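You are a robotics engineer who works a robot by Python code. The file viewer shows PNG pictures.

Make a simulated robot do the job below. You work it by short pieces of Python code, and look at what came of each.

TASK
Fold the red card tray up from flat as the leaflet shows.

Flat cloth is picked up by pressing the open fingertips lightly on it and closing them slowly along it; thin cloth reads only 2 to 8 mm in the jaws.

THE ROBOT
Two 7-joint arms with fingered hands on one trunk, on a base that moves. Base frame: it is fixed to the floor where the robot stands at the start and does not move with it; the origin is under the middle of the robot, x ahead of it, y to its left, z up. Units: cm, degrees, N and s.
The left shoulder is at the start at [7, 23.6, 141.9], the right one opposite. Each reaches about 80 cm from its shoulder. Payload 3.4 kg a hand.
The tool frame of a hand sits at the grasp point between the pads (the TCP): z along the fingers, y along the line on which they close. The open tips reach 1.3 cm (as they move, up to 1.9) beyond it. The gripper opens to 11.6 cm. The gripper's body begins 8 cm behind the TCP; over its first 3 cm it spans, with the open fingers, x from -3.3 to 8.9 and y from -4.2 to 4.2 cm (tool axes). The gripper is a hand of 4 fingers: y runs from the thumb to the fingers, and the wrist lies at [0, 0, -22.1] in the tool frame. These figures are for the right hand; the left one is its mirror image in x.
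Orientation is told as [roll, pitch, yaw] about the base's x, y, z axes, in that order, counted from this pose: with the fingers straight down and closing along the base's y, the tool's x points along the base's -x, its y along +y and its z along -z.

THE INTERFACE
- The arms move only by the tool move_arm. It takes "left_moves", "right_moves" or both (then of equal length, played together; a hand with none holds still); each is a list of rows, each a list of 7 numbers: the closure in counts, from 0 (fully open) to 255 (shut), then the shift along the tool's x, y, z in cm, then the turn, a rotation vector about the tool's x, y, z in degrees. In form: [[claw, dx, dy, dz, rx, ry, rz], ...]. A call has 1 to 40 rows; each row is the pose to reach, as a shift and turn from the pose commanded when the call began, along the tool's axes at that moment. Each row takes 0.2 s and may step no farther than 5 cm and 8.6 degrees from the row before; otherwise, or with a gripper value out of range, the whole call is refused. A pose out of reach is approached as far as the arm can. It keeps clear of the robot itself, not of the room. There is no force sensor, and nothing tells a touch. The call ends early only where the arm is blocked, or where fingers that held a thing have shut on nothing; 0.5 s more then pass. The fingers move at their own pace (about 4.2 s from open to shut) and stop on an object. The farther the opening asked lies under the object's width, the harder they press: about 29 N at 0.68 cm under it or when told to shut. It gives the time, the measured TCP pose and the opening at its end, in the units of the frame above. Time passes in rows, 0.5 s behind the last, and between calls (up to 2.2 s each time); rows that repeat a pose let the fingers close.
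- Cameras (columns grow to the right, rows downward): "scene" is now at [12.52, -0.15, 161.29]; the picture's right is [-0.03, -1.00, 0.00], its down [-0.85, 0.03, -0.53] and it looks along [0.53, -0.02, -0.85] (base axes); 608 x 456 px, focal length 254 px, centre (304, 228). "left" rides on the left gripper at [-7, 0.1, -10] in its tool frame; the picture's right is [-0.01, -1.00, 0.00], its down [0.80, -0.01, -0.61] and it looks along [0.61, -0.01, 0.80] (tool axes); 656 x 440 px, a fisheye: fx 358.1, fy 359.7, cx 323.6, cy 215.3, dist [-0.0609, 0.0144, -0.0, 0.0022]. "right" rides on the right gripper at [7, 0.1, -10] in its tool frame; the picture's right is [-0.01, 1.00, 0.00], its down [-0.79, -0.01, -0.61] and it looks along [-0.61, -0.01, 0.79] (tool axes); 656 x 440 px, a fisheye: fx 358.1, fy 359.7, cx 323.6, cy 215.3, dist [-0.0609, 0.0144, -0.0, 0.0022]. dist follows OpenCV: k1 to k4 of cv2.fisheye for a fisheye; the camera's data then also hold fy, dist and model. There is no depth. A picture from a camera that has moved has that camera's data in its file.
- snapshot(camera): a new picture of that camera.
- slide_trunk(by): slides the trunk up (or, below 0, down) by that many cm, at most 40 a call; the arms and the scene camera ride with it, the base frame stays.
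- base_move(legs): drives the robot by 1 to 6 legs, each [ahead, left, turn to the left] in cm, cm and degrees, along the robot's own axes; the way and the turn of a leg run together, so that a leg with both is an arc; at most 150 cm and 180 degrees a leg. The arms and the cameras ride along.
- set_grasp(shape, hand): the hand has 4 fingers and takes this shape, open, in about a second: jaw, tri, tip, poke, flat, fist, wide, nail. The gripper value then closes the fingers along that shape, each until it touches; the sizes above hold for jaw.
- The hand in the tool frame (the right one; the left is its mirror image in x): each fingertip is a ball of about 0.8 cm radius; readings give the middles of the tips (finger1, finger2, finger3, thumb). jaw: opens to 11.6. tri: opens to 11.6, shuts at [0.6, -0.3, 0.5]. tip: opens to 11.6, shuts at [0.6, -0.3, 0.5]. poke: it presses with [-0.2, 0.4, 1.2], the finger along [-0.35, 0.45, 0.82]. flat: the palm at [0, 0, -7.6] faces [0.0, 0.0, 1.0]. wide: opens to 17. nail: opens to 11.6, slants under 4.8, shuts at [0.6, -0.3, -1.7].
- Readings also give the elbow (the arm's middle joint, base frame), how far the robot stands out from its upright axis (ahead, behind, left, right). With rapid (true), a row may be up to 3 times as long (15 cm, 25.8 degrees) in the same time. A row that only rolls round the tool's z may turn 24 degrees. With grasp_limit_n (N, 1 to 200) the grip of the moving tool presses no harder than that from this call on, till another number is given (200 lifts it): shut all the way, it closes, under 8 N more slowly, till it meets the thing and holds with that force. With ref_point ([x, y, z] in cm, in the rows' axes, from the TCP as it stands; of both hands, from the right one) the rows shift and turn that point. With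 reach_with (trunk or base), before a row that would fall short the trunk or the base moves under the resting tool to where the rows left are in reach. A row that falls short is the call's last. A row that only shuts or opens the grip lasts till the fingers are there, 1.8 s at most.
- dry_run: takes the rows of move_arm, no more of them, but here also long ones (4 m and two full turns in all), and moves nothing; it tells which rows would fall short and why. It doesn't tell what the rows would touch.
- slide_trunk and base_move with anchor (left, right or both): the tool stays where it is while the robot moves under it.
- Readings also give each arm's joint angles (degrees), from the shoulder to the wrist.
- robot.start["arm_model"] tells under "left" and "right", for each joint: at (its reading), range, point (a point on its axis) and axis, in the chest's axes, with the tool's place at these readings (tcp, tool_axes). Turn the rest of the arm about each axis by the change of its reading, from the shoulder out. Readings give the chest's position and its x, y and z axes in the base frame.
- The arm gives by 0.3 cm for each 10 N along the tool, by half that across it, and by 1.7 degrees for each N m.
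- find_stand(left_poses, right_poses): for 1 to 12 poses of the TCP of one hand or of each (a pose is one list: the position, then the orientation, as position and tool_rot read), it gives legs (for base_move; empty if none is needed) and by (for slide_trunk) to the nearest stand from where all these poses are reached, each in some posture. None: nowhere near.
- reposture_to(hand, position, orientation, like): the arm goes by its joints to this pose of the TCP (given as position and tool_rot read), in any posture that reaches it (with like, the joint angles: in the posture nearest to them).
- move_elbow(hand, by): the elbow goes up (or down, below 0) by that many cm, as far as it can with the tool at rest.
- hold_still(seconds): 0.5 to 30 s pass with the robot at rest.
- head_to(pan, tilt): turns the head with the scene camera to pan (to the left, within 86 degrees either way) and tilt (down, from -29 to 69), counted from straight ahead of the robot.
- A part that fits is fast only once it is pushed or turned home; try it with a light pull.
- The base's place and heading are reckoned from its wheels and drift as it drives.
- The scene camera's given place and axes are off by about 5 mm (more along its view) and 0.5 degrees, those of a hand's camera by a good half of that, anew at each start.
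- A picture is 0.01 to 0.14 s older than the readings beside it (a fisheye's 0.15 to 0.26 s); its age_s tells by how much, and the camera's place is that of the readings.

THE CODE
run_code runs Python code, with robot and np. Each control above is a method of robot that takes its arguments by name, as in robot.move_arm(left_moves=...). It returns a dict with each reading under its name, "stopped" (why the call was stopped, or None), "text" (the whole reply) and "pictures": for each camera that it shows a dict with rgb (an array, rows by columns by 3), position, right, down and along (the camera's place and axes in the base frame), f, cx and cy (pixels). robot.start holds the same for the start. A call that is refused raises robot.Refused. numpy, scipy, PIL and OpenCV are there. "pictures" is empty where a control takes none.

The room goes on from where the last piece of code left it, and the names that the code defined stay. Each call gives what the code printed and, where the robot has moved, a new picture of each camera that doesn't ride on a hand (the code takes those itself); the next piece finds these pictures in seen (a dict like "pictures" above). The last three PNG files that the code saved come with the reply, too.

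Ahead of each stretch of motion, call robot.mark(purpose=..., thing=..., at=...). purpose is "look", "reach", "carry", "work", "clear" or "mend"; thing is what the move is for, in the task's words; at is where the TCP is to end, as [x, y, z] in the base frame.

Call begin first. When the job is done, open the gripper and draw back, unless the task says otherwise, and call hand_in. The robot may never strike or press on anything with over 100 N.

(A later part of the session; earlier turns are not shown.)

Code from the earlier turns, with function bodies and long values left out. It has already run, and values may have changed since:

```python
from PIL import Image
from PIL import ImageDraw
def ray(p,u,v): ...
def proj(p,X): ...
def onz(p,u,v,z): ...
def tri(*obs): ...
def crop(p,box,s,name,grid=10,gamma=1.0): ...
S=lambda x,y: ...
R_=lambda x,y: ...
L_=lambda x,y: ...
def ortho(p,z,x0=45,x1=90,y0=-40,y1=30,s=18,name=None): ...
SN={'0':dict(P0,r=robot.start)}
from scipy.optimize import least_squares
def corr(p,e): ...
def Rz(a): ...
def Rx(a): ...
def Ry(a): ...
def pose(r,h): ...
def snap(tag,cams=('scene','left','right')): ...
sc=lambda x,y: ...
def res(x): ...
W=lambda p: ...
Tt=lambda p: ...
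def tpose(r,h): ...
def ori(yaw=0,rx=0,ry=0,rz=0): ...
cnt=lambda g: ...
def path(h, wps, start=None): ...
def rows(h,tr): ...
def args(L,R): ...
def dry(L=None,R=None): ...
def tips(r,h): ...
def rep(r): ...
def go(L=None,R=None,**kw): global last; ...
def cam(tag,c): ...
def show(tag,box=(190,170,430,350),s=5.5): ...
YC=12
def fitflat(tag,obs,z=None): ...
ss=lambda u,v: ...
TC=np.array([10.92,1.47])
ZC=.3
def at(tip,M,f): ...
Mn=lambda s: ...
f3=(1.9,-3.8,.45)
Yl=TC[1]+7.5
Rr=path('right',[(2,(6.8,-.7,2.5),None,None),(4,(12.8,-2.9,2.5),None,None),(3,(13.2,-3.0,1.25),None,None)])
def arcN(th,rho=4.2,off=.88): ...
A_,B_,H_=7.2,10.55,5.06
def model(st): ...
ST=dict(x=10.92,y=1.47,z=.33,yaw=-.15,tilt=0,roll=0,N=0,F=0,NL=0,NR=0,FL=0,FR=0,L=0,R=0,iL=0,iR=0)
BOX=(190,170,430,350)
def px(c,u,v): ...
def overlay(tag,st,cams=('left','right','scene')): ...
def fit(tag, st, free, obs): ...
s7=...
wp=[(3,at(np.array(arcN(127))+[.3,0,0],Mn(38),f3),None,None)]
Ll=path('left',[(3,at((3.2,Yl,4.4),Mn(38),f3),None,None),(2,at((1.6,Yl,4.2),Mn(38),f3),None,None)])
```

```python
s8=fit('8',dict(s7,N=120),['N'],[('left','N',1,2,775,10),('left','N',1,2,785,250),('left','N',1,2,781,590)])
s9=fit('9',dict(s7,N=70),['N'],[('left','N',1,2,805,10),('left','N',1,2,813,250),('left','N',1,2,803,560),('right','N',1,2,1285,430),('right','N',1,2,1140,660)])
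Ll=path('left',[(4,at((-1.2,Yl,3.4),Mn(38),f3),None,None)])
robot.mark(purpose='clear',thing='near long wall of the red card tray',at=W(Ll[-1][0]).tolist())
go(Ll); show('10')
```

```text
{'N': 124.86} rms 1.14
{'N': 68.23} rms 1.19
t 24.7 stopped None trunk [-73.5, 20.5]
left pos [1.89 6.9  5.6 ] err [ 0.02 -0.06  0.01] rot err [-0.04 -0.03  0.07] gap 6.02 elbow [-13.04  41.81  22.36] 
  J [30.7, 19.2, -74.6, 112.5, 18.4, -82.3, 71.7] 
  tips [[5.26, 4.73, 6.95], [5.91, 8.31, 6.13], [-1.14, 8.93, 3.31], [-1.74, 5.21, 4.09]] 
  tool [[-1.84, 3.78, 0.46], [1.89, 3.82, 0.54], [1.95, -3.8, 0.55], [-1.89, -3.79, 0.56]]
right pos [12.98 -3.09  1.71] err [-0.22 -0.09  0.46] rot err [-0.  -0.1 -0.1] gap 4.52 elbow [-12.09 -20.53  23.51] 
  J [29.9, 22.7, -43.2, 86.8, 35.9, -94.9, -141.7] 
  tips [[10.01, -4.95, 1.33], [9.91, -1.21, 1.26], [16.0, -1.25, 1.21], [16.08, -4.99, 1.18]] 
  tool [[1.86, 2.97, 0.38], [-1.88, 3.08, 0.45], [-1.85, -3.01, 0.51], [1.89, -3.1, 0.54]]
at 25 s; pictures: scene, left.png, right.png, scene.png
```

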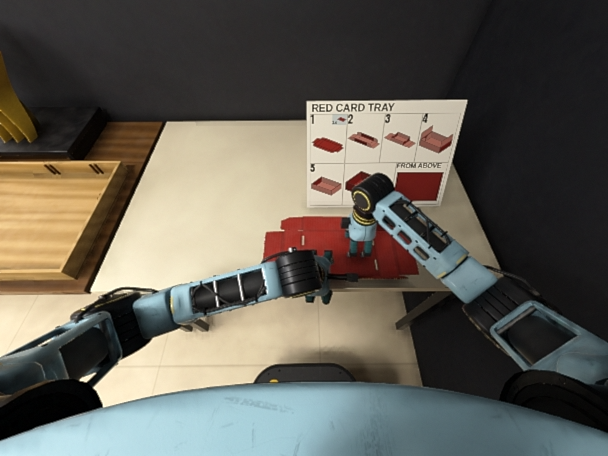

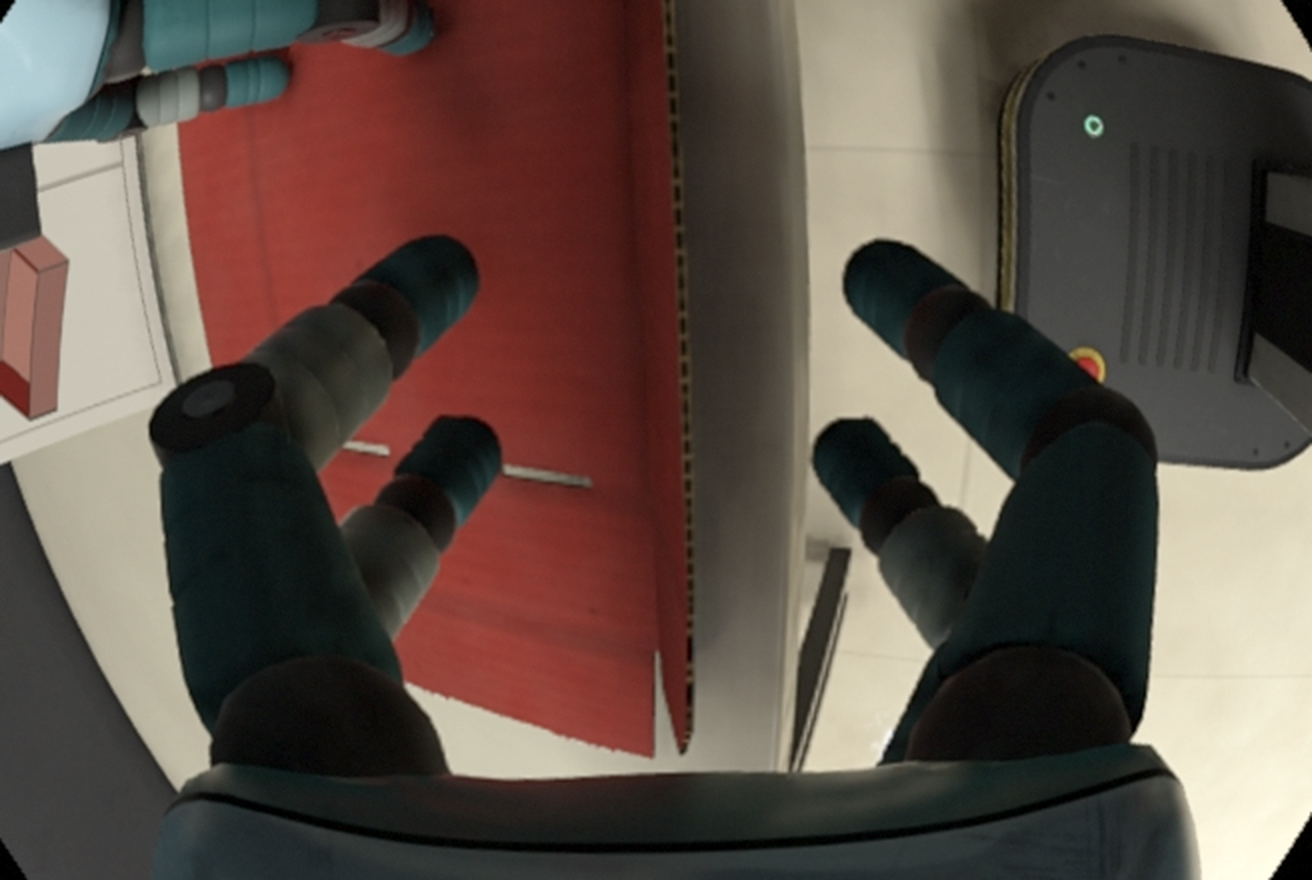

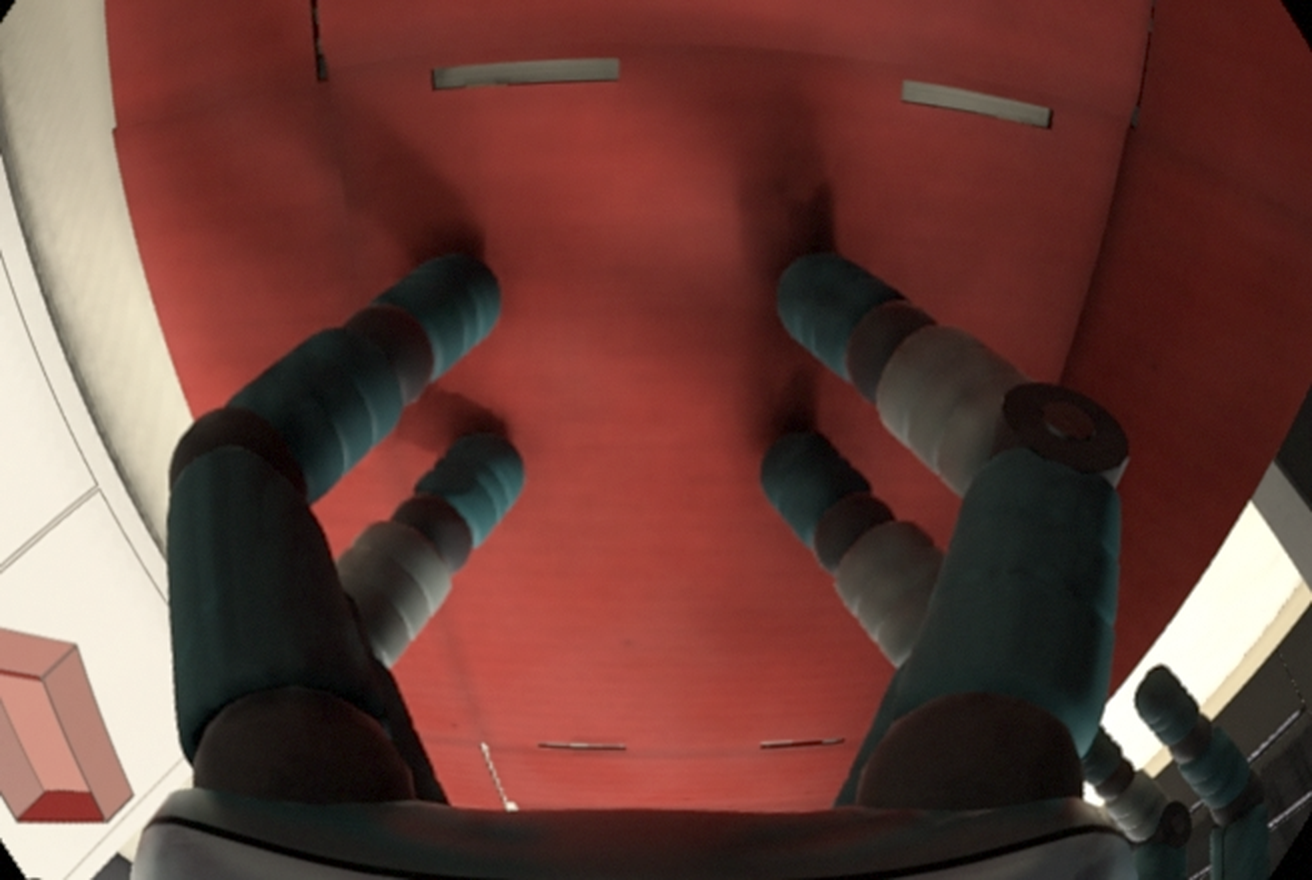

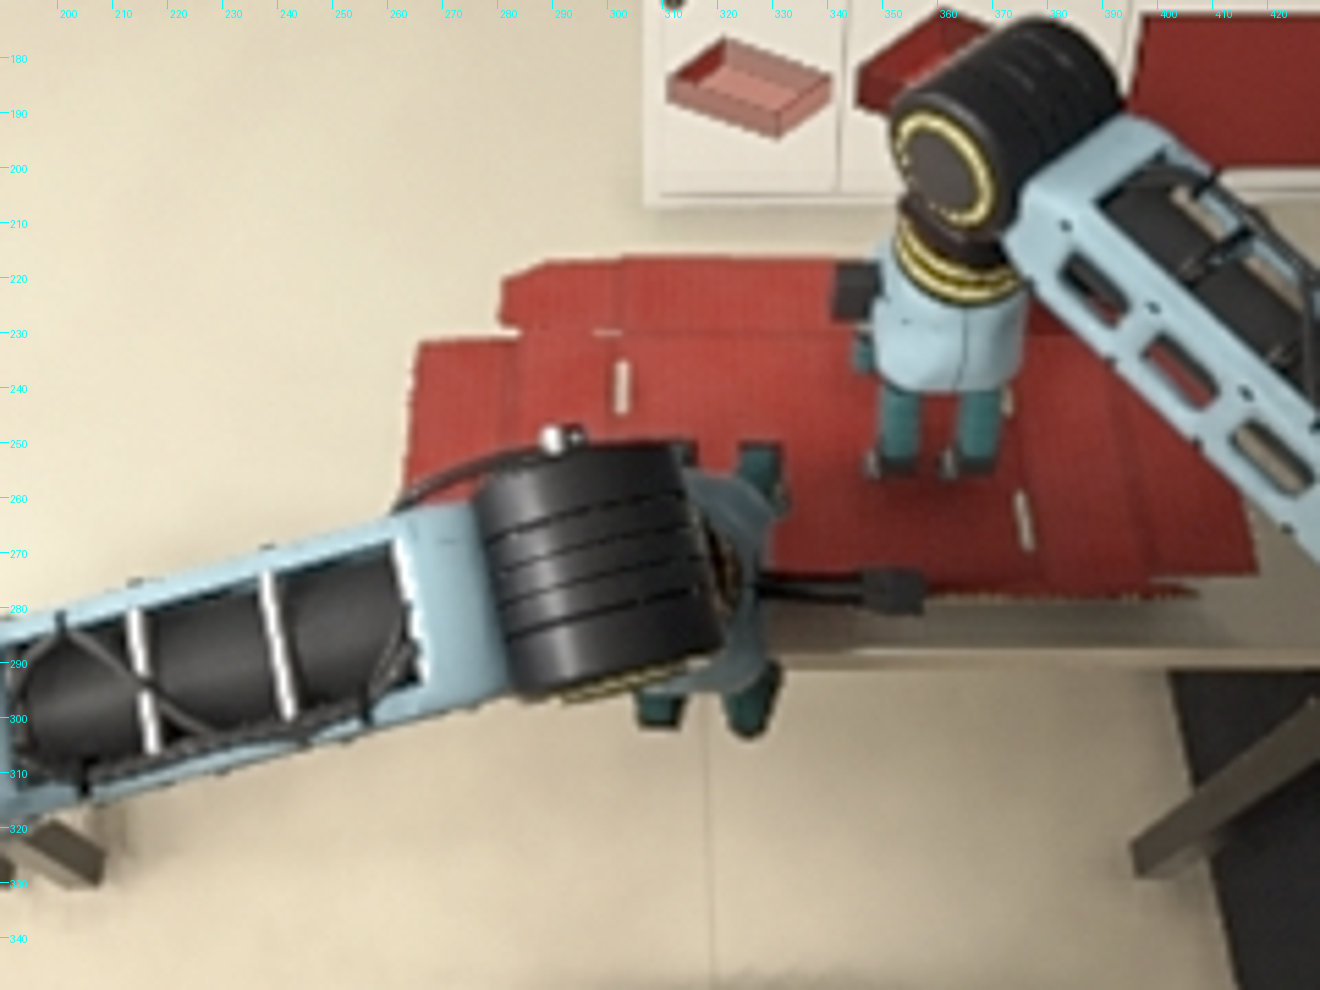

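```python
ST=dict(s7,N=68)
def arcN(th,rho=4.1,off=.85):
    t=np.radians(th); return (4.16-rho*np.cos(t)-off*np.sin(t),Yl,.33+rho*np.sin(t)-off*np.cos(t))
Rr=path('right',[(1,(13.3,-3,2.15),None,None),(1,(14.4,-3.2,2.15),None,None),(2,(14.5,-3.2,1.25),None,None)])
wp=[(5,at(arcN(70),Mn(38),f3),None,None)]+[(2,at(np.array(arcN(th))+[.1,0,0],Mn(38),f3),None,None) for th in (100,125,149)]+[(2,None,None,None)]
Ll=path('left',wp)
robot.mark(purpose='work',thing='near long wall of the red card tray',at=W(Ll[-1][0]).tolist())
go(Ll,Rr); snap('11')
wp=[(2,at(arcN(120,4.3),Mn(38),f3),None,None),(2,at(arcN(88,4.9),Mn(38),f3),None,None),(2,at((2.6,Yl+2,7.5),Mn(36),f3),Mn(36),None)]
Ll=path('left',wp)
robot.mark(purpose='clear',thing='near long wall of the red card tray',at=W(Ll[-1][0]).tolist())
go(Ll); show('12')
Image.fromarray((255*(SN['11']['left']['rgb']/255.)**.7).astype(np.uint8)).resize((1312,880),Image.LANCZOS).save('scene.png')
```

```text
t 28.0 stopped None trunk [-73.5, 20.5]
left pos [10.32  6.87  5.41] err [-0.09 -0.09  0.05] rot err [0.24 0.42 0.07] gap 6.03 elbow [-10.46  39.95  23.99] 
  J [36.8, 14.6, -68.4, 96.8, 26.6, -76.5, 61.8] 
  tips [[13.7, 4.69, 6.72], [14.35, 8.28, 5.91], [7.09, 8.97, 3.25], [6.68, 5.19, 3.92]] 
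  tool [[-1.84, 3.78, 0.46], [1.89, 3.82, 0.54], [1.96, -3.94, 0.39], [-1.89, -3.79, 0.56]]
right pos [14.5  -3.28  1.69] err [ 0.   -0.08  0.44] rot err [-0.1 -0.5 -0.2] gap 4.52 elbow [-11.18 -20.03  23.89] 
  J [32.0, 21.8, -43.3, 83.1, 36.0, -93.9, -143.2] 
  tips [[11.37, -5.24, 1.25], [11.43, -1.39, 1.21], [17.7, -1.38, 1.23], [17.6, -5.18, 1.18]] 
  tool [[1.97, 3.13, 0.42], [-1.88, 3.08, 0.45], [-1.91, -3.19, 0.49], [1.89, -3.1, 0.54]]
t 29.9 stopped None trunk [-73.5, 20.5]
left pos [5.52 9.1  9.61] err [-0.23  0.14  0.03] rot err [-0.15 -0.22  0.1 ] gap 5.99 elbow [-11.32  43.07  24.34] 
  J [35.3, 21.2, -67.4, 113.7, 28.4, -85.8, 66.7] 
  tips [[8.93, 6.93, 10.85], [9.56, 10.51, 10.01], [2.53, 11.03, 7.44], [1.85, 7.41, 8.22]] 
  tool [[-1.84, 3.78, 0.46], [1.89, 3.82, 0.54], [1.87, -3.68, 0.58], [-1.89, -3.79, 0.56]]
right pos [14.46 -3.29  1.67] err [-0.04 -0.09  0.42] rot err [-0.1  0.3 -0.2] gap 4.43 elbow [-11.19 -19.83  24.26] 
  J [32.2, 21.6, -43.3, 82.6, 36.4, -94.3, -143.4] 
  tips [[11.38, -5.27, 1.15], [11.44, -1.41, 1.24], [17.49, -1.46, 1.29], [17.44, -5.17, 1.22]] 
  tool [[1.99, 3.07, 0.54], [-1.87, 3.03, 0.44], [-1.84, -3.02, 0.36], [1.87, -2.99, 0.44]]
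at 30 s; pictures: scene, left.png, right.png, scene.png
```

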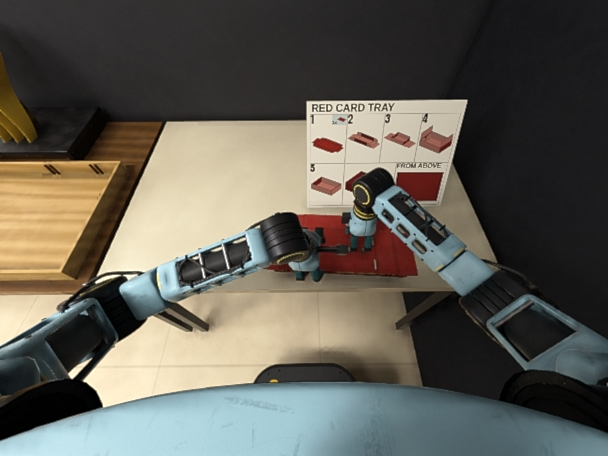

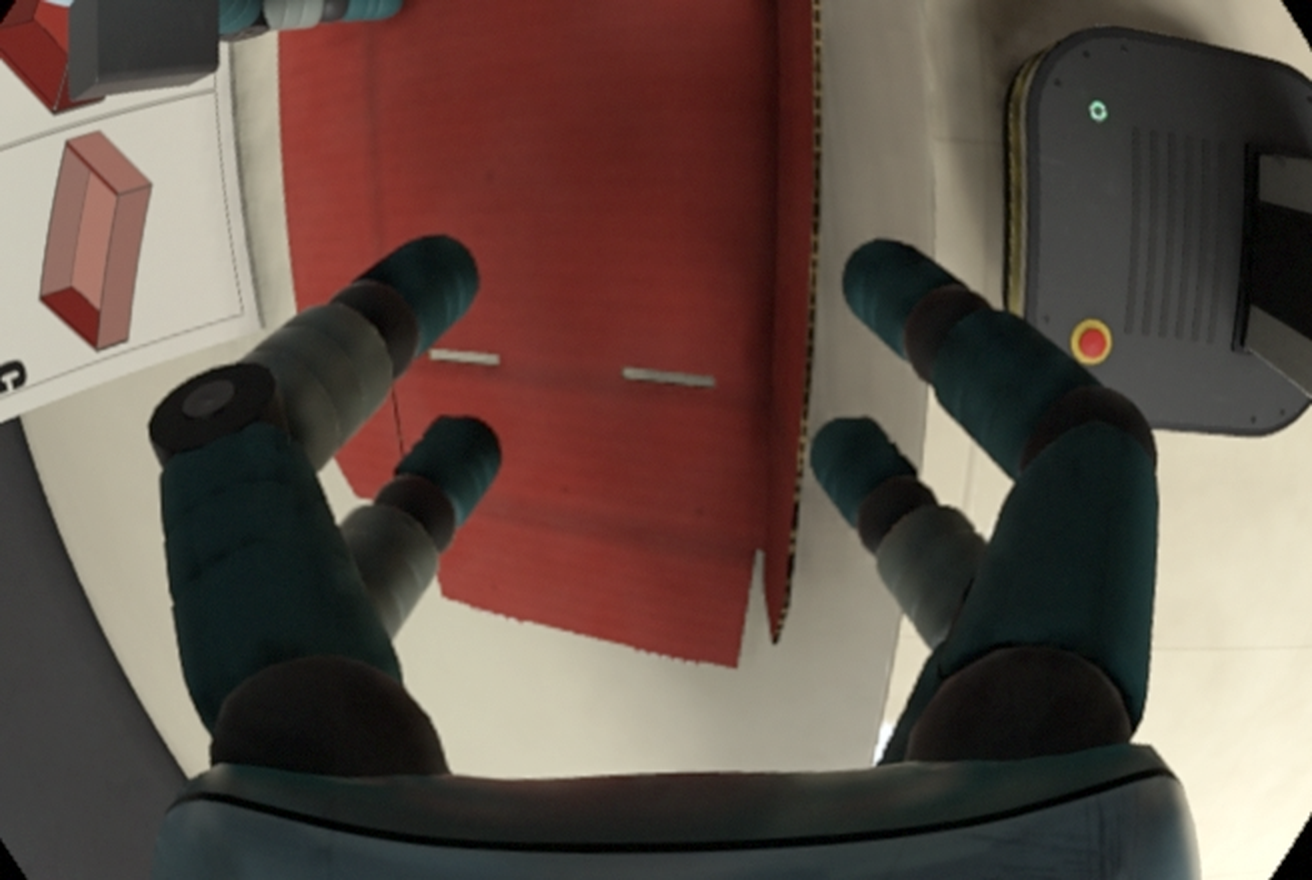

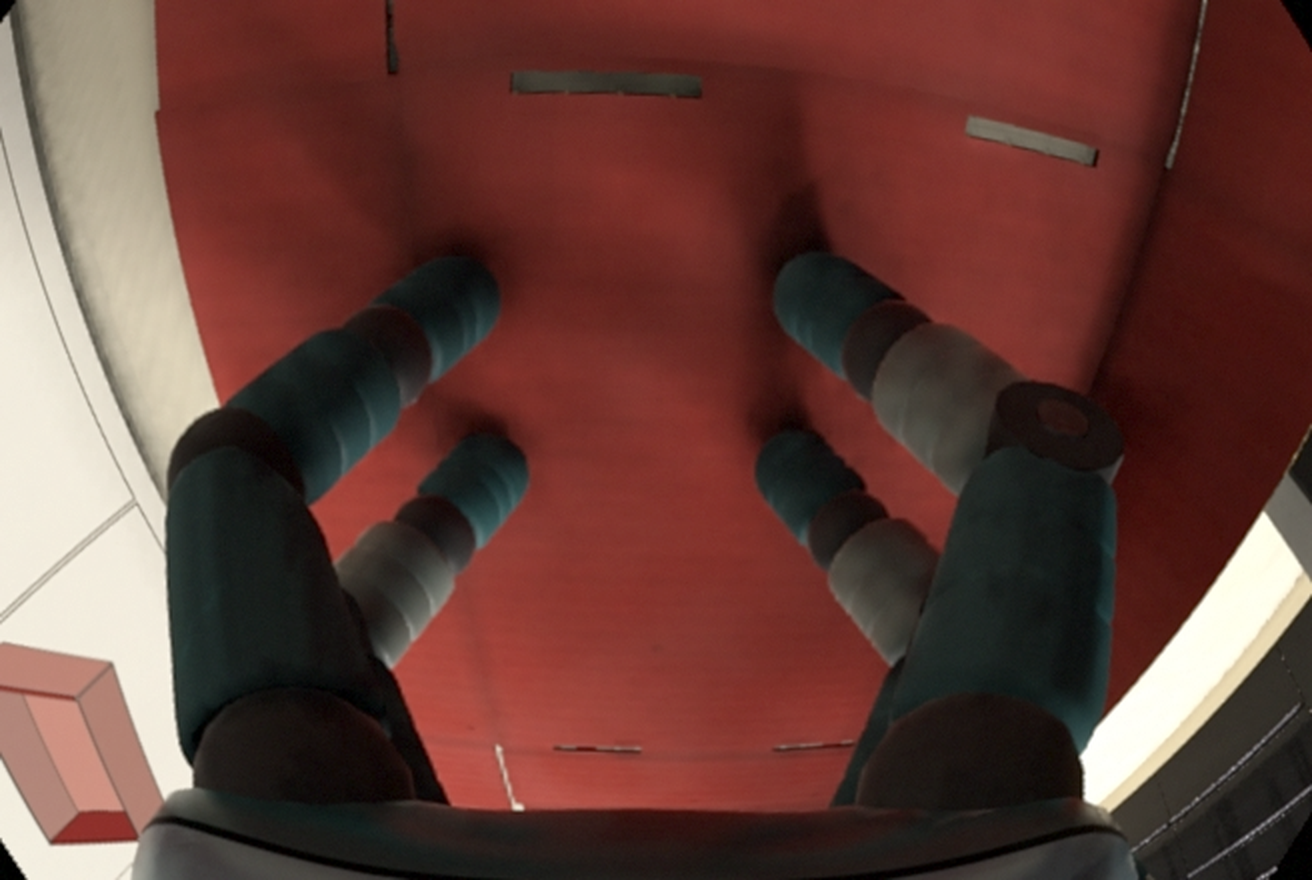

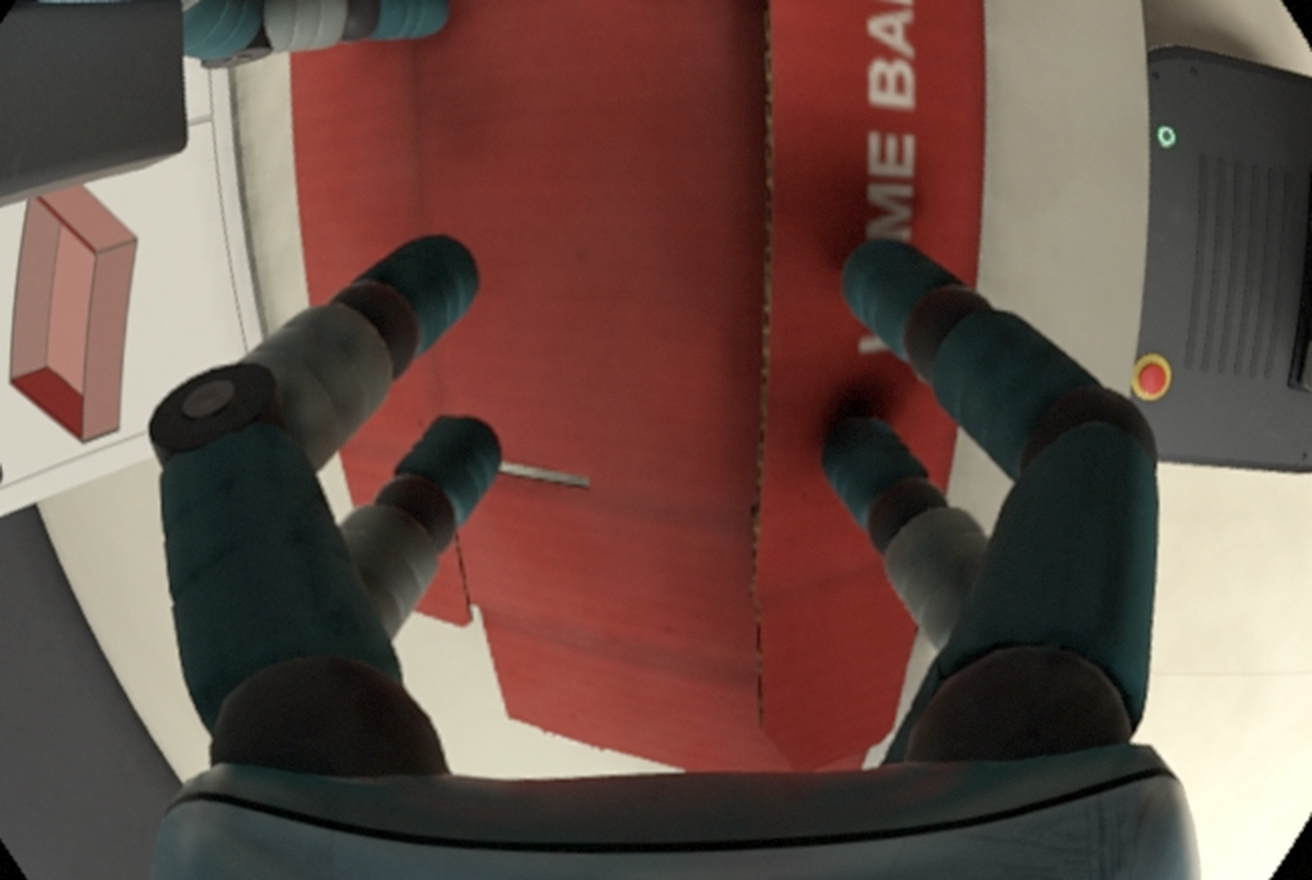

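```python
s12=fit('12',dict(ST,N=75),['x','y','yaw','N'],[('right','sFR',1,2,511,82,'m'),('right','sFR',0,3,702,87,'m'),('right','sNR',0,3,967,125,'m'),('right','sNR',1,2,1097,157,'m'),('right','sFL',1,2,554,747,'m'),('right','sNL',0,3,774,749,'m'),('right','N',1,2,1295,460),('right','N',1,2,1150,665),('left','sFL',0,3,499,360,'m'),('left','sNL',0,3,624,374,'m'),('left','sNL',1,2,714,382,'m'),('left','N',1,2,817,10),('left','N',1,2,813,250),('left','N',1,2,802,430)])
s11=fit('11',dict(s12,N=145),['N'],[('left','N',1,2,767,10),('left','N',1,2,768,250),('left','N',1,2,757,590)])
ST=s12
```

```text
{'x': 11.81, 'y': 1.64, 'yaw': -3.53, 'N': 73.62} rms 1.48
{'N': 142.1} rms 1.75
at 30 s; pictures: none, as the robot has not moved
```

```python
for tag,L in (('10',[(800,100),(807,300),(800,500)]),('11',[(1142,10),(1149,250),(1130,430)]),('12',[(935,200),(925,450),(880,720)]),('9',[(903,20),(911,200),(870,700)])):
    print(tag,[onz(cam(tag,'left'),u/2-.5,v/2-.5,.2)[:2] for u,v in L])
def TP(st,p): return np.array([st['x'],st['y'],0])+Rz(st['yaw'])@np.array(p,float)
Mf=lambda s:Ry(s)@Rx(-15)@Ry(-25)@ori(-90)
f2=(1.9,3.05,.45)
hp=(-4.15,-3.6)
Rr=path('right',[(2,(14.0,-3.1,3.0),ori(78),5.2),(7,TP(ST,(hp[0]+.8,hp[1],3.0)),ori(ST['yaw']+8),9.6),(2,TP(ST,(*hp,2.3)),ori(ST['yaw']),9.6),(3,TP(ST,(*hp,1.3)),None,None)])
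Ll=path('left',[(4,(8,15,11),Mn(25),None),(8,at((19.3,YC+9,8),Mf(40),f2),Mf(40),4.5)])
dry(Ll+[[at((18,YC+9,2.5),Mf(42),f2),Mf(42),4.5]],Rr)
robot.mark(purpose='reach',thing='base of the red card tray',at=W(Rr[-1][0]).tolist())
go(Ll,Rr); show('13')
```

```text
10 [array([0.21, 2.09]), array([0.23, 6.71]), array([ 0.37, 11.9 ])]
11 [array([ 0.62, -0.74]), array([0.55, 4.7 ]), array([0.46, 8.98])]
12 [array([0.62, 6.65]), array([ 0.6 , 14.12]), array([ 0.77, 25.74])]
9 [array([0.53, 0.16]), array([0.56, 4.49]), array([ 0.58, 19.62])]
DRY every row is in reach
left fingertips at the last pose, as now bent (base frame): [[76.5, 13.8, 80.7], [76.5, 17.5, 80.0], [69.4, 18.0, 82.3], [69.3, 14.3, 83.0]]
right fingertips at the last pose, as now bent (base frame): [[60.2, 0.5, 78.7], [63.9, -0.4, 78.7], [62.4, -6.2, 78.8], [58.7, -5.3, 78.7]]
Traceback (most recent call last):
  File "code24", line 12, in <module>
    go(Ll,Rr); show('13')
    ~~^^^^^^^
  File "code12", line 40, in go
    r=robot.move_arm(**args(L,R),**kw); last=r
Refused: row 3 steps farther than a row can; nothing moved
at 30 s; pictures: scene
```

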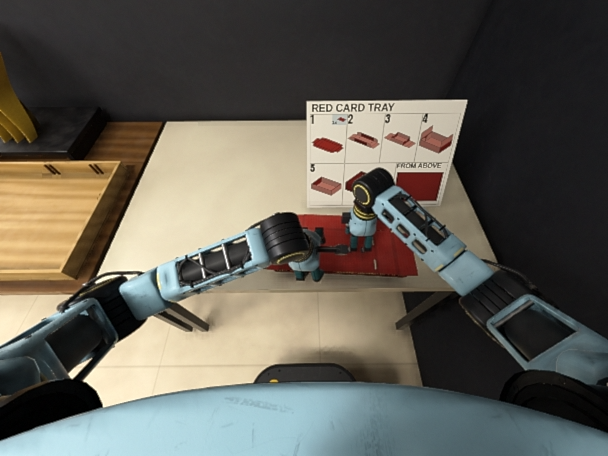

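```python
def fingers(p,M,g):
    # sphere centres and radii of the four fingers, order finger1, finger2, finger3, thumb for the right hand
    yt=g/2+.8; b=np.array([2.65,-7.9]);t=np.array([yt,.48]);d=np.linalg.norm(t-b);l1,l2=4.35,5.1
    a=np.arctan2(t[0]-b[0],t[1]-b[1])+np.arccos(np.clip((l1*l1+d*d-l2*l2)/(2*l1*d),-1,1));k=b+l1*np.array([np.sin(a),np.cos(a)])
    pts=[(t+(k-t)*u,.8+.25*u) for u in np.linspace(0,1,9)]+[(k+(b-k)*u,1.05) for u in np.linspace(.2,1,5)]
    C=np.array([[sx*1.9,sy*q[0],q[1]] for sx,sy in ((1,1),(-1,1),(-1,-1),(1,-1)) for q,_ in pts]);return C@M.T+p,np.array([r for _ in range(4) for _,r in pts])
def pdist(C,V):
    n=np.cross(V[1]-V[0],V[2]-V[1]);n/=np.linalg.norm(n);ins=np.ones(len(C),bool);de=np.full(len(C),1e9)
    for i in range(len(V)):
        a,b=V[i-1],V[i];e=b-a;ins&=(np.cross(e,C-a)@n>=0);u=np.clip((C-a)@e/(e@e),0,1);de=np.minimum(de,np.linalg.norm(C-a-u[:,None]*e,axis=1))
    return np.where(ins,abs((C-V[0])@n),de)
def clear(tr,st,keys):
    m=model(st)
    for k in keys: print(k,np.round([min(pdist(C,m[k])-r) for C,r in (fingers(*w) for w in tr)],1).tolist())
Rr=path('right',[(1,(14.4,-3.2,2.2),ori(90),4.5),(2,(13.9,-3.0,3.0),ori(74),5.4),(8,TP(ST,(hp[0]+1.3,hp[1],3.0)),ori(ST['yaw']+11),9.6),(2,TP(ST,(*hp,2.3)),ori(ST['yaw']),9.6),(3,TP(ST,(*hp,1.3)),None,None)])
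clear(Rr,ST,['N']);clear(Ll,ST,['N','NL'])
robot.mark(purpose='reach',thing='base of the red card tray',at=W(Rr[-1][0]).tolist())
go(Ll,Rr); show('13')
```

```text
N [5.5, 5.3, 4.9, 4.4, 3.8, 3.1, 2.4, 1.9, 1.5, 1.2, 1.2, 0.8, 0.7, 0.6, 0.5, 0.4]
N [2.1, 2.7, 4.0, 4.5, 4.9, 5.6, 6.6, 7.8, 9.0, 10.1, 11.0, 11.4]
NL [2.3, 2.8, 3.5, 4.0, 4.3, 5.0, 5.8, 6.9, 7.9, 8.8, 9.6, 9.9]
t 33.8 stopped None trunk [-73.5, 20.5]
left pos [16.89 18.82  9.52] err [ 0.08 -0.11 -0.1 ] rot err [-0.26 -0.03  0.02] gap 4.51 elbow [-4.14 39.34 30.11] 
  J [52.7, 12.6, -50.0, 62.1, 63.6, -98.2, 44.0] 
  tips [[19.96, 17.1, 8.68], [19.26, 20.84, 7.83], [13.42, 20.2, 9.49], [14.13, 16.55, 10.34]] 
  tool [[-2.0, 2.98, 0.47], [1.9, 2.94, 0.55], [1.91, -3.16, 0.53], [-1.9, -3.11, 0.43]]
right pos [ 7.34 -1.78  1.65] err [-0.1  -0.08  0.35] rot err [ 0.09 -0.11  0.13] gap 9.61 elbow [-19.82 -15.42  18.9 ] 
  J [9.7, 10.1, -25.5, 100.5, 13.6, -104.5, -58.4] 
  tips [[5.83, 3.95, 1.13], [9.51, 3.75, 1.13], [8.89, -7.46, 1.31], [5.19, -7.35, 1.18]] 
  tool [[1.85, 5.63, 0.53], [-1.83, 5.65, 0.53], [-1.88, -5.58, 0.34], [1.82, -5.69, 0.46]]
at 34 s; pictures: scene, left.png, right.png, scene.png
```

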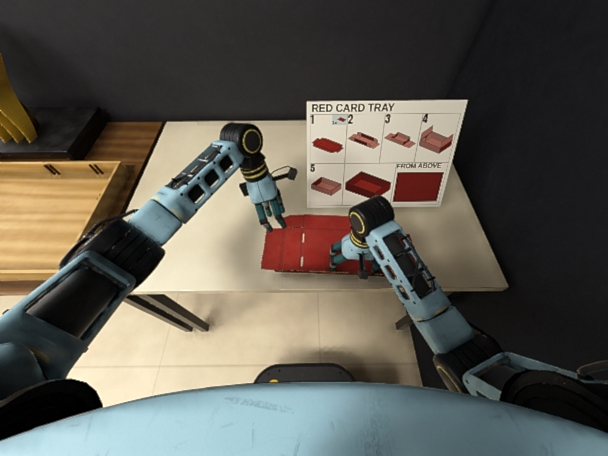

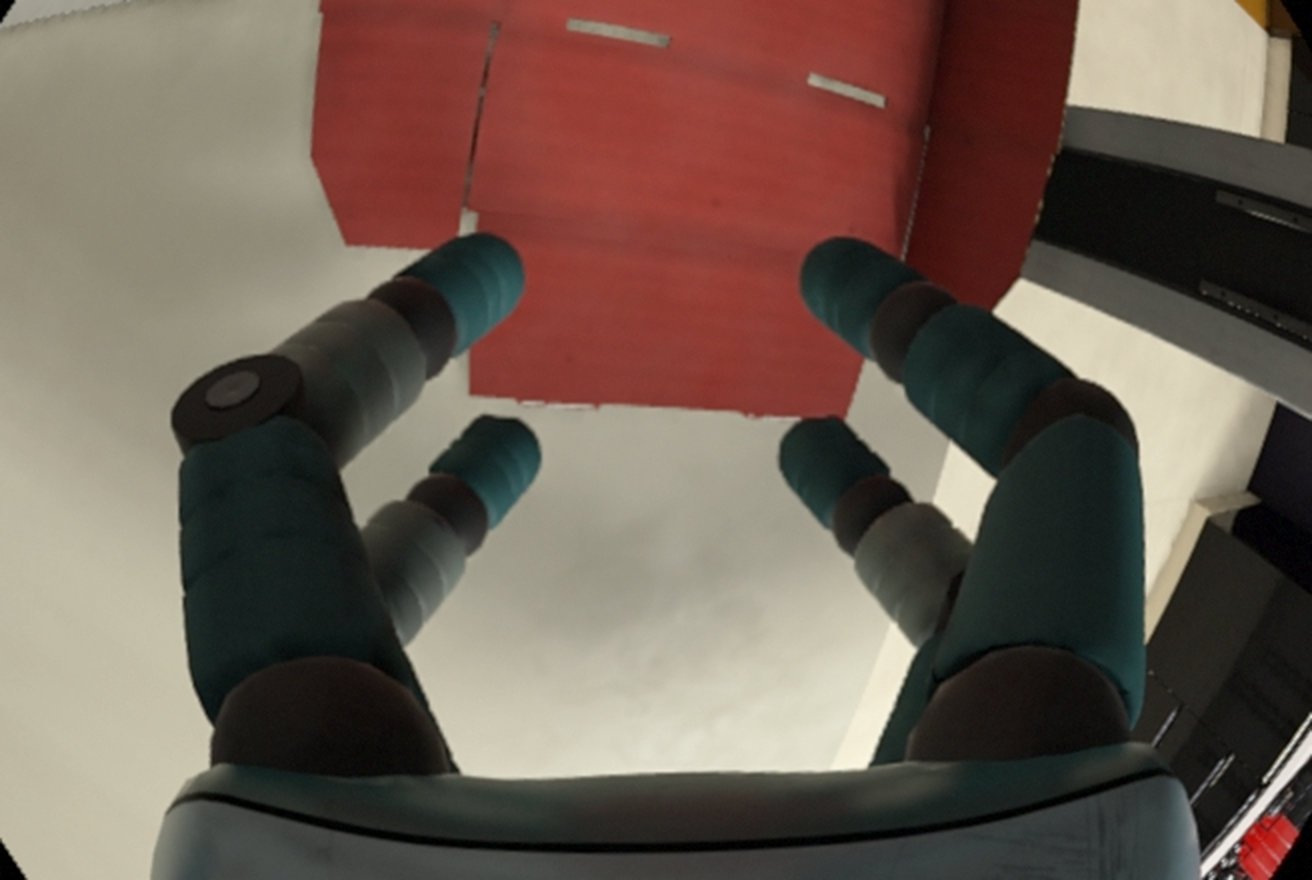

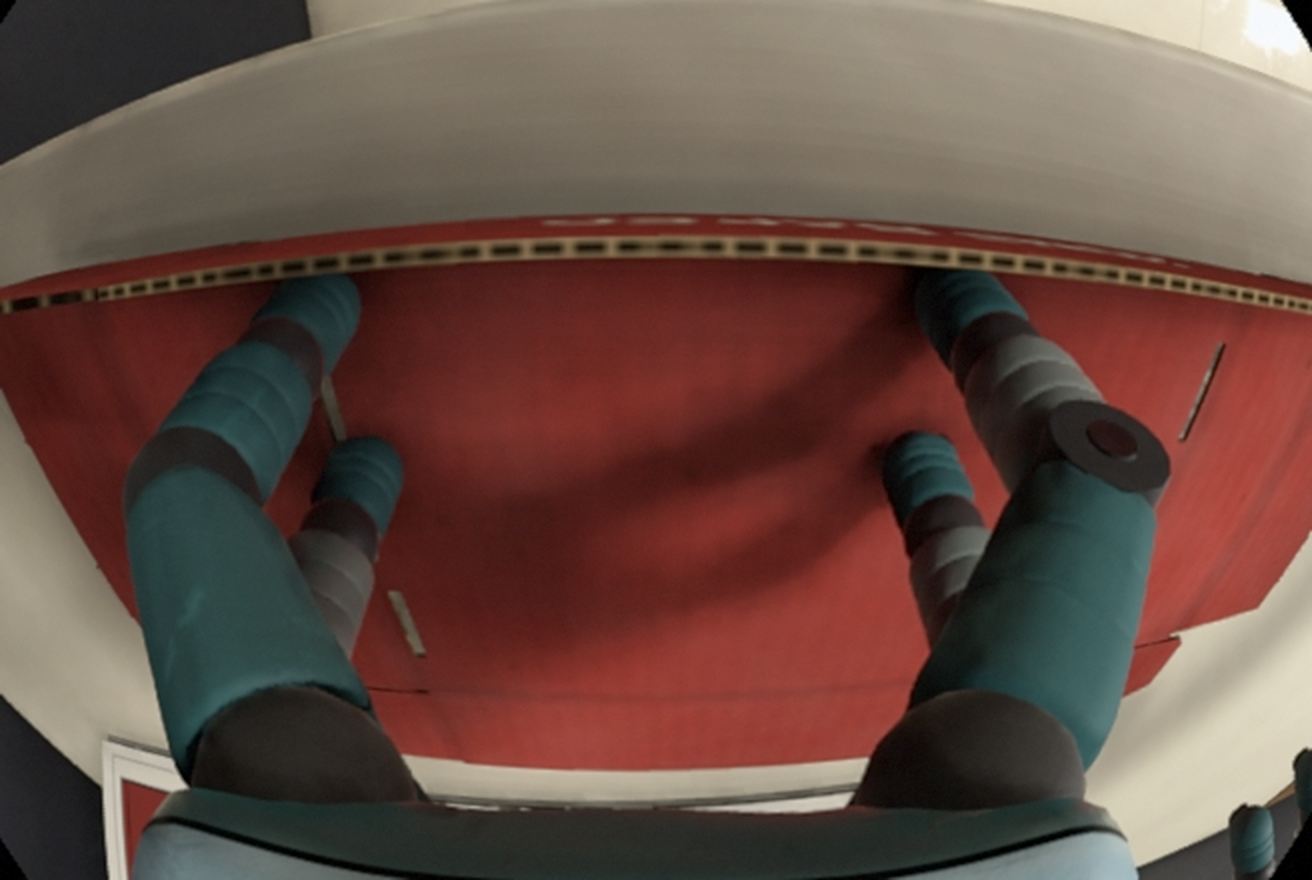

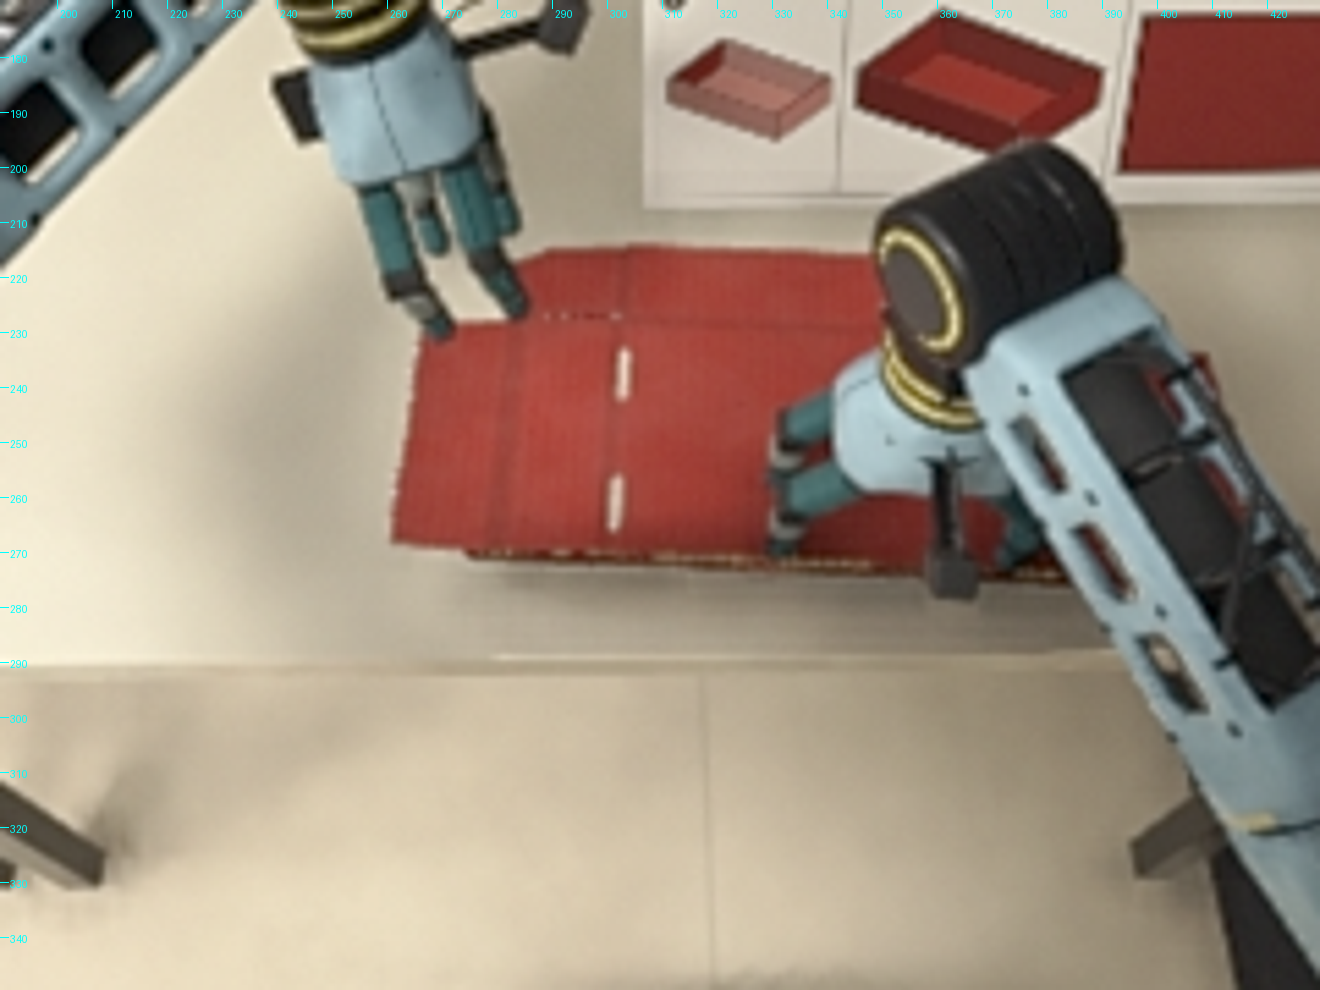

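```python
Rr=path('right',[(1,(7.3,-1.5,1.42),None,None),(5,(4.3,2.9,1.42),ori(-2),None)])
robot.mark(purpose='carry',thing='red card tray',at=W((.42,8.43,1.42)).tolist())
go(None,Rr); show('14')
```

```text
t 35.5 stopped None trunk [-73.5, 20.5]
left pos [16.93 18.82  9.51] err [ 0.13 -0.12 -0.11] rot err [-0.26 -0.03  0.02] gap 4.51 elbow [-4.14 39.34 30.11] 
  J [52.7, 12.6, -50.0, 62.2, 63.6, -98.2, 44.1] 
  tips [[20.0, 17.1, 8.67], [19.3, 20.84, 7.82], [13.46, 20.19, 9.48], [14.17, 16.55, 10.33]] 
  tool [[-2.0, 2.98, 0.47], [1.9, 2.94, 0.55], [1.91, -3.16, 0.53], [-1.9, -3.11, 0.43]]
right pos [4.25 2.84 1.68] err [-0.05 -0.06  0.26] rot err [-0.11 -0.2  -0.3 ] gap 9.47 elbow [-21.35 -13.43  18.16] 
  J [7.0, 6.9, -31.8, 103.8, 9.6, -105.7, -53.5] 
  tips [[2.63, 8.54, 1.14], [6.39, 8.38, 1.25], [5.9, -2.81, 1.36], [2.2, -2.78, 1.23]] 
  tool [[1.85, 5.63, 0.53], [-1.92, 5.62, 0.43], [-1.88, -5.58, 0.34], [1.82, -5.69, 0.46]]
at 35 s; pictures: scene, left.png, right.png, scene.png
```

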